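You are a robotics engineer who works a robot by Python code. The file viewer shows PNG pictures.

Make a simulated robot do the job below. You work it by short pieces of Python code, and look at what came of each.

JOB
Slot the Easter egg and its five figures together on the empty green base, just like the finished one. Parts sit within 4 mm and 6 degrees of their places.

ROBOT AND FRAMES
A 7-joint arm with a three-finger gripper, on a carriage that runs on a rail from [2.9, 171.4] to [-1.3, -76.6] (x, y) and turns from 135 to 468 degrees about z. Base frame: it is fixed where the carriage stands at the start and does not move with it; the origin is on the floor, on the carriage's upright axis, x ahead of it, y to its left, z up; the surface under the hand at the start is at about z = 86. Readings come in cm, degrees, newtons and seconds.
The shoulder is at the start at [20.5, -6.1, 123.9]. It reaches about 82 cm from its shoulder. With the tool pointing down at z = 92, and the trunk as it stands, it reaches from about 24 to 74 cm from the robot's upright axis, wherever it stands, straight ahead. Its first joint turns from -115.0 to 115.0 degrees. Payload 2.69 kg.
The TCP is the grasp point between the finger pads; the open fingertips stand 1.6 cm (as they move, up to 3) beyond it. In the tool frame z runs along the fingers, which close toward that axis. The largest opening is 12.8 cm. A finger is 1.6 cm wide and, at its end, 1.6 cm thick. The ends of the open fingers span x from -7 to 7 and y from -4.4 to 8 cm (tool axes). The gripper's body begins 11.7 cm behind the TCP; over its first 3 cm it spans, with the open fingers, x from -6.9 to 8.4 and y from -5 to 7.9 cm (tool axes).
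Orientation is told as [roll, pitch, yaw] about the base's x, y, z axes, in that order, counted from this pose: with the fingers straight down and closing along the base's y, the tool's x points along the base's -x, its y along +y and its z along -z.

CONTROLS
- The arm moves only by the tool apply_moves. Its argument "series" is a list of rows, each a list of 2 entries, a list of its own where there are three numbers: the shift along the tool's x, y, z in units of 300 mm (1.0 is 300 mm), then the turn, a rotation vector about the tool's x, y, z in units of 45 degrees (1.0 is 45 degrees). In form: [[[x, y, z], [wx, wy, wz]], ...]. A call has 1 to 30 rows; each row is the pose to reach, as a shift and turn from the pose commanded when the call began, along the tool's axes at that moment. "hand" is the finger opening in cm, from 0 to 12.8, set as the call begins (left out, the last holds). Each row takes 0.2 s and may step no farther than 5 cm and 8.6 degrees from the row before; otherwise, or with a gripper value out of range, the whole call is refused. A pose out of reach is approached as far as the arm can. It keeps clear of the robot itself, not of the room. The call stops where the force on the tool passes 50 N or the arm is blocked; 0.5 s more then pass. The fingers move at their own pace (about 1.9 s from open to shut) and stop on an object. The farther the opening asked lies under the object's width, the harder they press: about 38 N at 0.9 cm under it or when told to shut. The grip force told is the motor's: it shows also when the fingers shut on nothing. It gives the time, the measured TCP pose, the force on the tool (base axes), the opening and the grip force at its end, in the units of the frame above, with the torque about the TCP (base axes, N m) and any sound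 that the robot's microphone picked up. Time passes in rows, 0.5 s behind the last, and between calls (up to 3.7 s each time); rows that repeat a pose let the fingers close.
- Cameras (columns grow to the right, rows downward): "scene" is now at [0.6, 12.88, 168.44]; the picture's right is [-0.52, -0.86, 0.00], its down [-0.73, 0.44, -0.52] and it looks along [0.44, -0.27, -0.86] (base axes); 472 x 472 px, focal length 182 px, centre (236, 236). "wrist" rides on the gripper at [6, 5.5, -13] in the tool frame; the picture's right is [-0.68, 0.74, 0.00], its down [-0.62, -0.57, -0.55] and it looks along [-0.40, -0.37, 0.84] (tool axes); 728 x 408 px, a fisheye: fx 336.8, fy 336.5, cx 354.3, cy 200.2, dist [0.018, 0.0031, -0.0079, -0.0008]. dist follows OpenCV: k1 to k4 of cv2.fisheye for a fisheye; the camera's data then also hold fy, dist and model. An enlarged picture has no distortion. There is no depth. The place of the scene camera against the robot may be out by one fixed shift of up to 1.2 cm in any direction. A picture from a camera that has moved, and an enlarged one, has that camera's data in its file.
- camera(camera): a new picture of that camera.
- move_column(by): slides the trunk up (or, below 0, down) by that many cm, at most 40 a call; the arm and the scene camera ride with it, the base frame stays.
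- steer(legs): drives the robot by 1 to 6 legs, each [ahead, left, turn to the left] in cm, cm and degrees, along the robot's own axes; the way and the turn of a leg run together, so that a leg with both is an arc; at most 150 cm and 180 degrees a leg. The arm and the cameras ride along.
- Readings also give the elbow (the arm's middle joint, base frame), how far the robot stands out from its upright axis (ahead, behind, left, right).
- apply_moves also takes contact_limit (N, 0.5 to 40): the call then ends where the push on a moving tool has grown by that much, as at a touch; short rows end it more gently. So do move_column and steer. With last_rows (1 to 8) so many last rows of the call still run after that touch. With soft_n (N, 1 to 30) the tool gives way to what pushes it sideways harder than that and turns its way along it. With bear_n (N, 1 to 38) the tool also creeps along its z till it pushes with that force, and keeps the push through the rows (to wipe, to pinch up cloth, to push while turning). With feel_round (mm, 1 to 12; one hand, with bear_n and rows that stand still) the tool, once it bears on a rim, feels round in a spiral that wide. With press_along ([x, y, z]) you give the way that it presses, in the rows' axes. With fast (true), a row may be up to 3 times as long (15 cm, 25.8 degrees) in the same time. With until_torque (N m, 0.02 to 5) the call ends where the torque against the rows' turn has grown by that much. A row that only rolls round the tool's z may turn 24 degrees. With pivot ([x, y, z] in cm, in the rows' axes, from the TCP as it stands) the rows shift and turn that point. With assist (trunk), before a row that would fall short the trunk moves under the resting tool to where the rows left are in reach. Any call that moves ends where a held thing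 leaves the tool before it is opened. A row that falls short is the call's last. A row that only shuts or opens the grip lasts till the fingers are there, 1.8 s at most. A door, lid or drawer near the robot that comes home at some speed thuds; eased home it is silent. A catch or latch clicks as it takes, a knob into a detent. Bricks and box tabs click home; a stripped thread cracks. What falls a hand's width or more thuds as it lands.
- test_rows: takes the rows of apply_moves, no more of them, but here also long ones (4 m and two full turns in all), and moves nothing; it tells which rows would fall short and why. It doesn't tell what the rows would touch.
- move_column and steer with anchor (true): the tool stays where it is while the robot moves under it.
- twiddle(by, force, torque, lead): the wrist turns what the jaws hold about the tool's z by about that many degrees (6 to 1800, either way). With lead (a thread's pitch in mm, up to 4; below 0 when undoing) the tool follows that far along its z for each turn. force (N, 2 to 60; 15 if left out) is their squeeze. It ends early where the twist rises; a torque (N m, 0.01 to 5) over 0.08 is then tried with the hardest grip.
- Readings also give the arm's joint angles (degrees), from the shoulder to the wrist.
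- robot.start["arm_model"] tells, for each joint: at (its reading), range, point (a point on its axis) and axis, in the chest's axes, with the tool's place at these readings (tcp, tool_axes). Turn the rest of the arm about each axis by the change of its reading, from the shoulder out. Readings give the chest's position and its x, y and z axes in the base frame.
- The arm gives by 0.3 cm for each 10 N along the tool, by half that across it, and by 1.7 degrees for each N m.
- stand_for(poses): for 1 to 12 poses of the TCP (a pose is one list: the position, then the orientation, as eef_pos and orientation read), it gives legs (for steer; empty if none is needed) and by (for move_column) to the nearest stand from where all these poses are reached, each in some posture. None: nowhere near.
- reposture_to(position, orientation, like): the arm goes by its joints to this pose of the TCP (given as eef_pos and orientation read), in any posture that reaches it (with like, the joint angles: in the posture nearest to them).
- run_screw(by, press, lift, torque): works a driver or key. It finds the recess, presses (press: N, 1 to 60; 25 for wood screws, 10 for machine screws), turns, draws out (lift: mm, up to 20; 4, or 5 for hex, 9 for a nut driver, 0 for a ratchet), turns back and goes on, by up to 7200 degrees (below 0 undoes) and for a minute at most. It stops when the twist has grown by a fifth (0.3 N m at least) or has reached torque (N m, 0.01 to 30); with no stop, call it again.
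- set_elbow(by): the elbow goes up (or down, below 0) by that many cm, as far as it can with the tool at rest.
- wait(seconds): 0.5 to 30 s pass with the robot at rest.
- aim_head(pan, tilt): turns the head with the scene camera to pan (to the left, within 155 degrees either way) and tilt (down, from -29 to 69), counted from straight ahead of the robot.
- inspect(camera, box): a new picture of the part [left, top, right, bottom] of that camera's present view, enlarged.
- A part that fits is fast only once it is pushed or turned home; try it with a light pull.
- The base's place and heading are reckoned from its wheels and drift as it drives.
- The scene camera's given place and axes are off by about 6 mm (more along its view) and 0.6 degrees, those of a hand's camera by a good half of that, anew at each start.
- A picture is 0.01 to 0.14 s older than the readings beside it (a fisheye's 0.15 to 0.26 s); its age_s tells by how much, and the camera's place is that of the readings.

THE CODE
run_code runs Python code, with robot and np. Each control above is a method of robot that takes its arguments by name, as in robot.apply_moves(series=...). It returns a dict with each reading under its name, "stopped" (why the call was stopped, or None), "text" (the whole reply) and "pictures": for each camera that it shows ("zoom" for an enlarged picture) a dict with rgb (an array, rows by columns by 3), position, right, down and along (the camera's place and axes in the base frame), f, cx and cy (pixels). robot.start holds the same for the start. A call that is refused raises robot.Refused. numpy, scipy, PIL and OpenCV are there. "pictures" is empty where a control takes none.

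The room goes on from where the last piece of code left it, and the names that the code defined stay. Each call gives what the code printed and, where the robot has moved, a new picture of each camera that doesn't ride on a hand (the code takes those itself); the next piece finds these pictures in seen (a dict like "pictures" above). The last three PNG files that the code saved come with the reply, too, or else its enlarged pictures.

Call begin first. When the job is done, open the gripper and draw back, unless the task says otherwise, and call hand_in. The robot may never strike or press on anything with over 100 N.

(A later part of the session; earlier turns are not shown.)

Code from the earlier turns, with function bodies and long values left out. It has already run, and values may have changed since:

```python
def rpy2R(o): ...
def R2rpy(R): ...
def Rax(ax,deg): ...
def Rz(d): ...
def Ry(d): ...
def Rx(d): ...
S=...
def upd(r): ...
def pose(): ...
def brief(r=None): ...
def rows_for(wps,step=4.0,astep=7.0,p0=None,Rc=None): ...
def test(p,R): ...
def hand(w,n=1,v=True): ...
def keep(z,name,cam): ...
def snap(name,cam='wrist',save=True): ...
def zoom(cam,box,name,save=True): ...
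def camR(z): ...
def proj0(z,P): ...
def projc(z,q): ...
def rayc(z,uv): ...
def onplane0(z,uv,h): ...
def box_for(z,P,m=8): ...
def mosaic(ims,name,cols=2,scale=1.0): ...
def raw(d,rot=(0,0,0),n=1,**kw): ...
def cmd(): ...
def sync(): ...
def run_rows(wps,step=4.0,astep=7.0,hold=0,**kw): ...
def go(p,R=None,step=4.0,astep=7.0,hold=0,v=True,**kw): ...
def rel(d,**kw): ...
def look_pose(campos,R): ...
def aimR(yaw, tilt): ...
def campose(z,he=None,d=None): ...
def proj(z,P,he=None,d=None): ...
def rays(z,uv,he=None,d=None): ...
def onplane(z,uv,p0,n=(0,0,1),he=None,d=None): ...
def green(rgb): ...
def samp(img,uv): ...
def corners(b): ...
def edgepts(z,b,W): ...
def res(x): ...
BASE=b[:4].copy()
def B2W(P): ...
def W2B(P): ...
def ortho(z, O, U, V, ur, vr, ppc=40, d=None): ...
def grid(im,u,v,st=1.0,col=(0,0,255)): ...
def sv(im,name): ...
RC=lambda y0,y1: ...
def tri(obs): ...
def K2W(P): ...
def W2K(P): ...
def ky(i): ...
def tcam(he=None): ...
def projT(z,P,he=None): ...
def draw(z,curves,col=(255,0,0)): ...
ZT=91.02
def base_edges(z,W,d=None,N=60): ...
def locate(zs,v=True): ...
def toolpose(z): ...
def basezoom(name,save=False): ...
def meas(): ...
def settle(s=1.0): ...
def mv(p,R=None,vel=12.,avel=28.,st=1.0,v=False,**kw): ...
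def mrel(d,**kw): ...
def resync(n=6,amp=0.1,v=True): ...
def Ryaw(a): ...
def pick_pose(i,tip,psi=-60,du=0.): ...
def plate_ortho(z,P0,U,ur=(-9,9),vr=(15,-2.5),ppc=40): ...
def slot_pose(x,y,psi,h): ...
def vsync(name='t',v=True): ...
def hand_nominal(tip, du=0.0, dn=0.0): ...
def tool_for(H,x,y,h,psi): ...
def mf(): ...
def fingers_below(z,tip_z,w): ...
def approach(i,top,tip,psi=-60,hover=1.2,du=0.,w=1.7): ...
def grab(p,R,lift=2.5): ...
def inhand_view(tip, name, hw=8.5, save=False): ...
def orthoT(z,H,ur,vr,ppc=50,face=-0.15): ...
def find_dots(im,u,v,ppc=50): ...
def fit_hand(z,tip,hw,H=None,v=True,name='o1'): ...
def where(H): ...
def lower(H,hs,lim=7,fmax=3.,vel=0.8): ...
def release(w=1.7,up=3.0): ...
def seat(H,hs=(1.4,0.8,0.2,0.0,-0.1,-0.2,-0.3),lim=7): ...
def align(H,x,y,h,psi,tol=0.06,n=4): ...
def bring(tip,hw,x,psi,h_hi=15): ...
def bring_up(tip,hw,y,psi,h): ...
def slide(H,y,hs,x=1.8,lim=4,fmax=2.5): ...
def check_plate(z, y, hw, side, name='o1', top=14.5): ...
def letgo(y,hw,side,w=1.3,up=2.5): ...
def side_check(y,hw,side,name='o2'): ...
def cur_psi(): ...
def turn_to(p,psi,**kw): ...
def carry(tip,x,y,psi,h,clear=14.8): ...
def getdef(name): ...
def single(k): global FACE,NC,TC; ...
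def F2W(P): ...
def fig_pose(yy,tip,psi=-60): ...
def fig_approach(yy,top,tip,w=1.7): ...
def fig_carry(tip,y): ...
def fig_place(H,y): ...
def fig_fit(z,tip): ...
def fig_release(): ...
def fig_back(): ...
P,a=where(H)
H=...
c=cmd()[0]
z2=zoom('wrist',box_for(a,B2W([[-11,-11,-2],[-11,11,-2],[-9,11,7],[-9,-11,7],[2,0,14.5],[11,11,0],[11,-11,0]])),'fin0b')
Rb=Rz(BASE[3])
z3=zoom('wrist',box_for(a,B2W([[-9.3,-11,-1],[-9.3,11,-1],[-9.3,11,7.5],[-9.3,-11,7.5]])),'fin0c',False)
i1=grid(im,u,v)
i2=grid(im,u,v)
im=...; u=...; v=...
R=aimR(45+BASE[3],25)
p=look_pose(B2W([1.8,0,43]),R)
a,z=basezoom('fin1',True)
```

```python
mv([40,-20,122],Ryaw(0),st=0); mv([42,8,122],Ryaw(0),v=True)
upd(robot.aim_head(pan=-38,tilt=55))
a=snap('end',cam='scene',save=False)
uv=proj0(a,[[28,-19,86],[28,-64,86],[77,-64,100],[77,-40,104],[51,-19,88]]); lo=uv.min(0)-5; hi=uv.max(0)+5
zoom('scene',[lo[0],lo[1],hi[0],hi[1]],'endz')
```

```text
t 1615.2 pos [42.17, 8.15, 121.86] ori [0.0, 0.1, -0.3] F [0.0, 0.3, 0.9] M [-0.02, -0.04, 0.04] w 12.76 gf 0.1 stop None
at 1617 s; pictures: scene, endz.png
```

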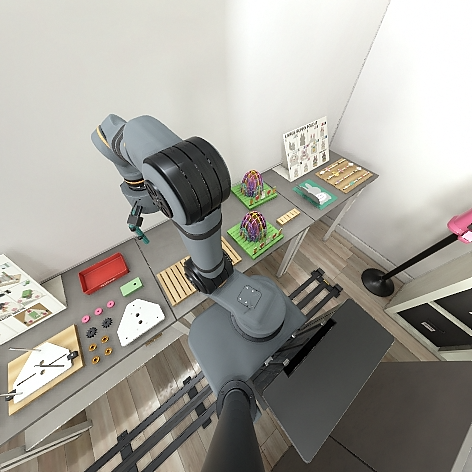

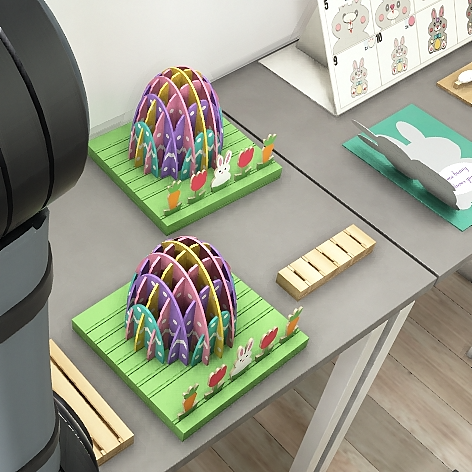

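Request:
hand_in()

```text
Handed in.
```

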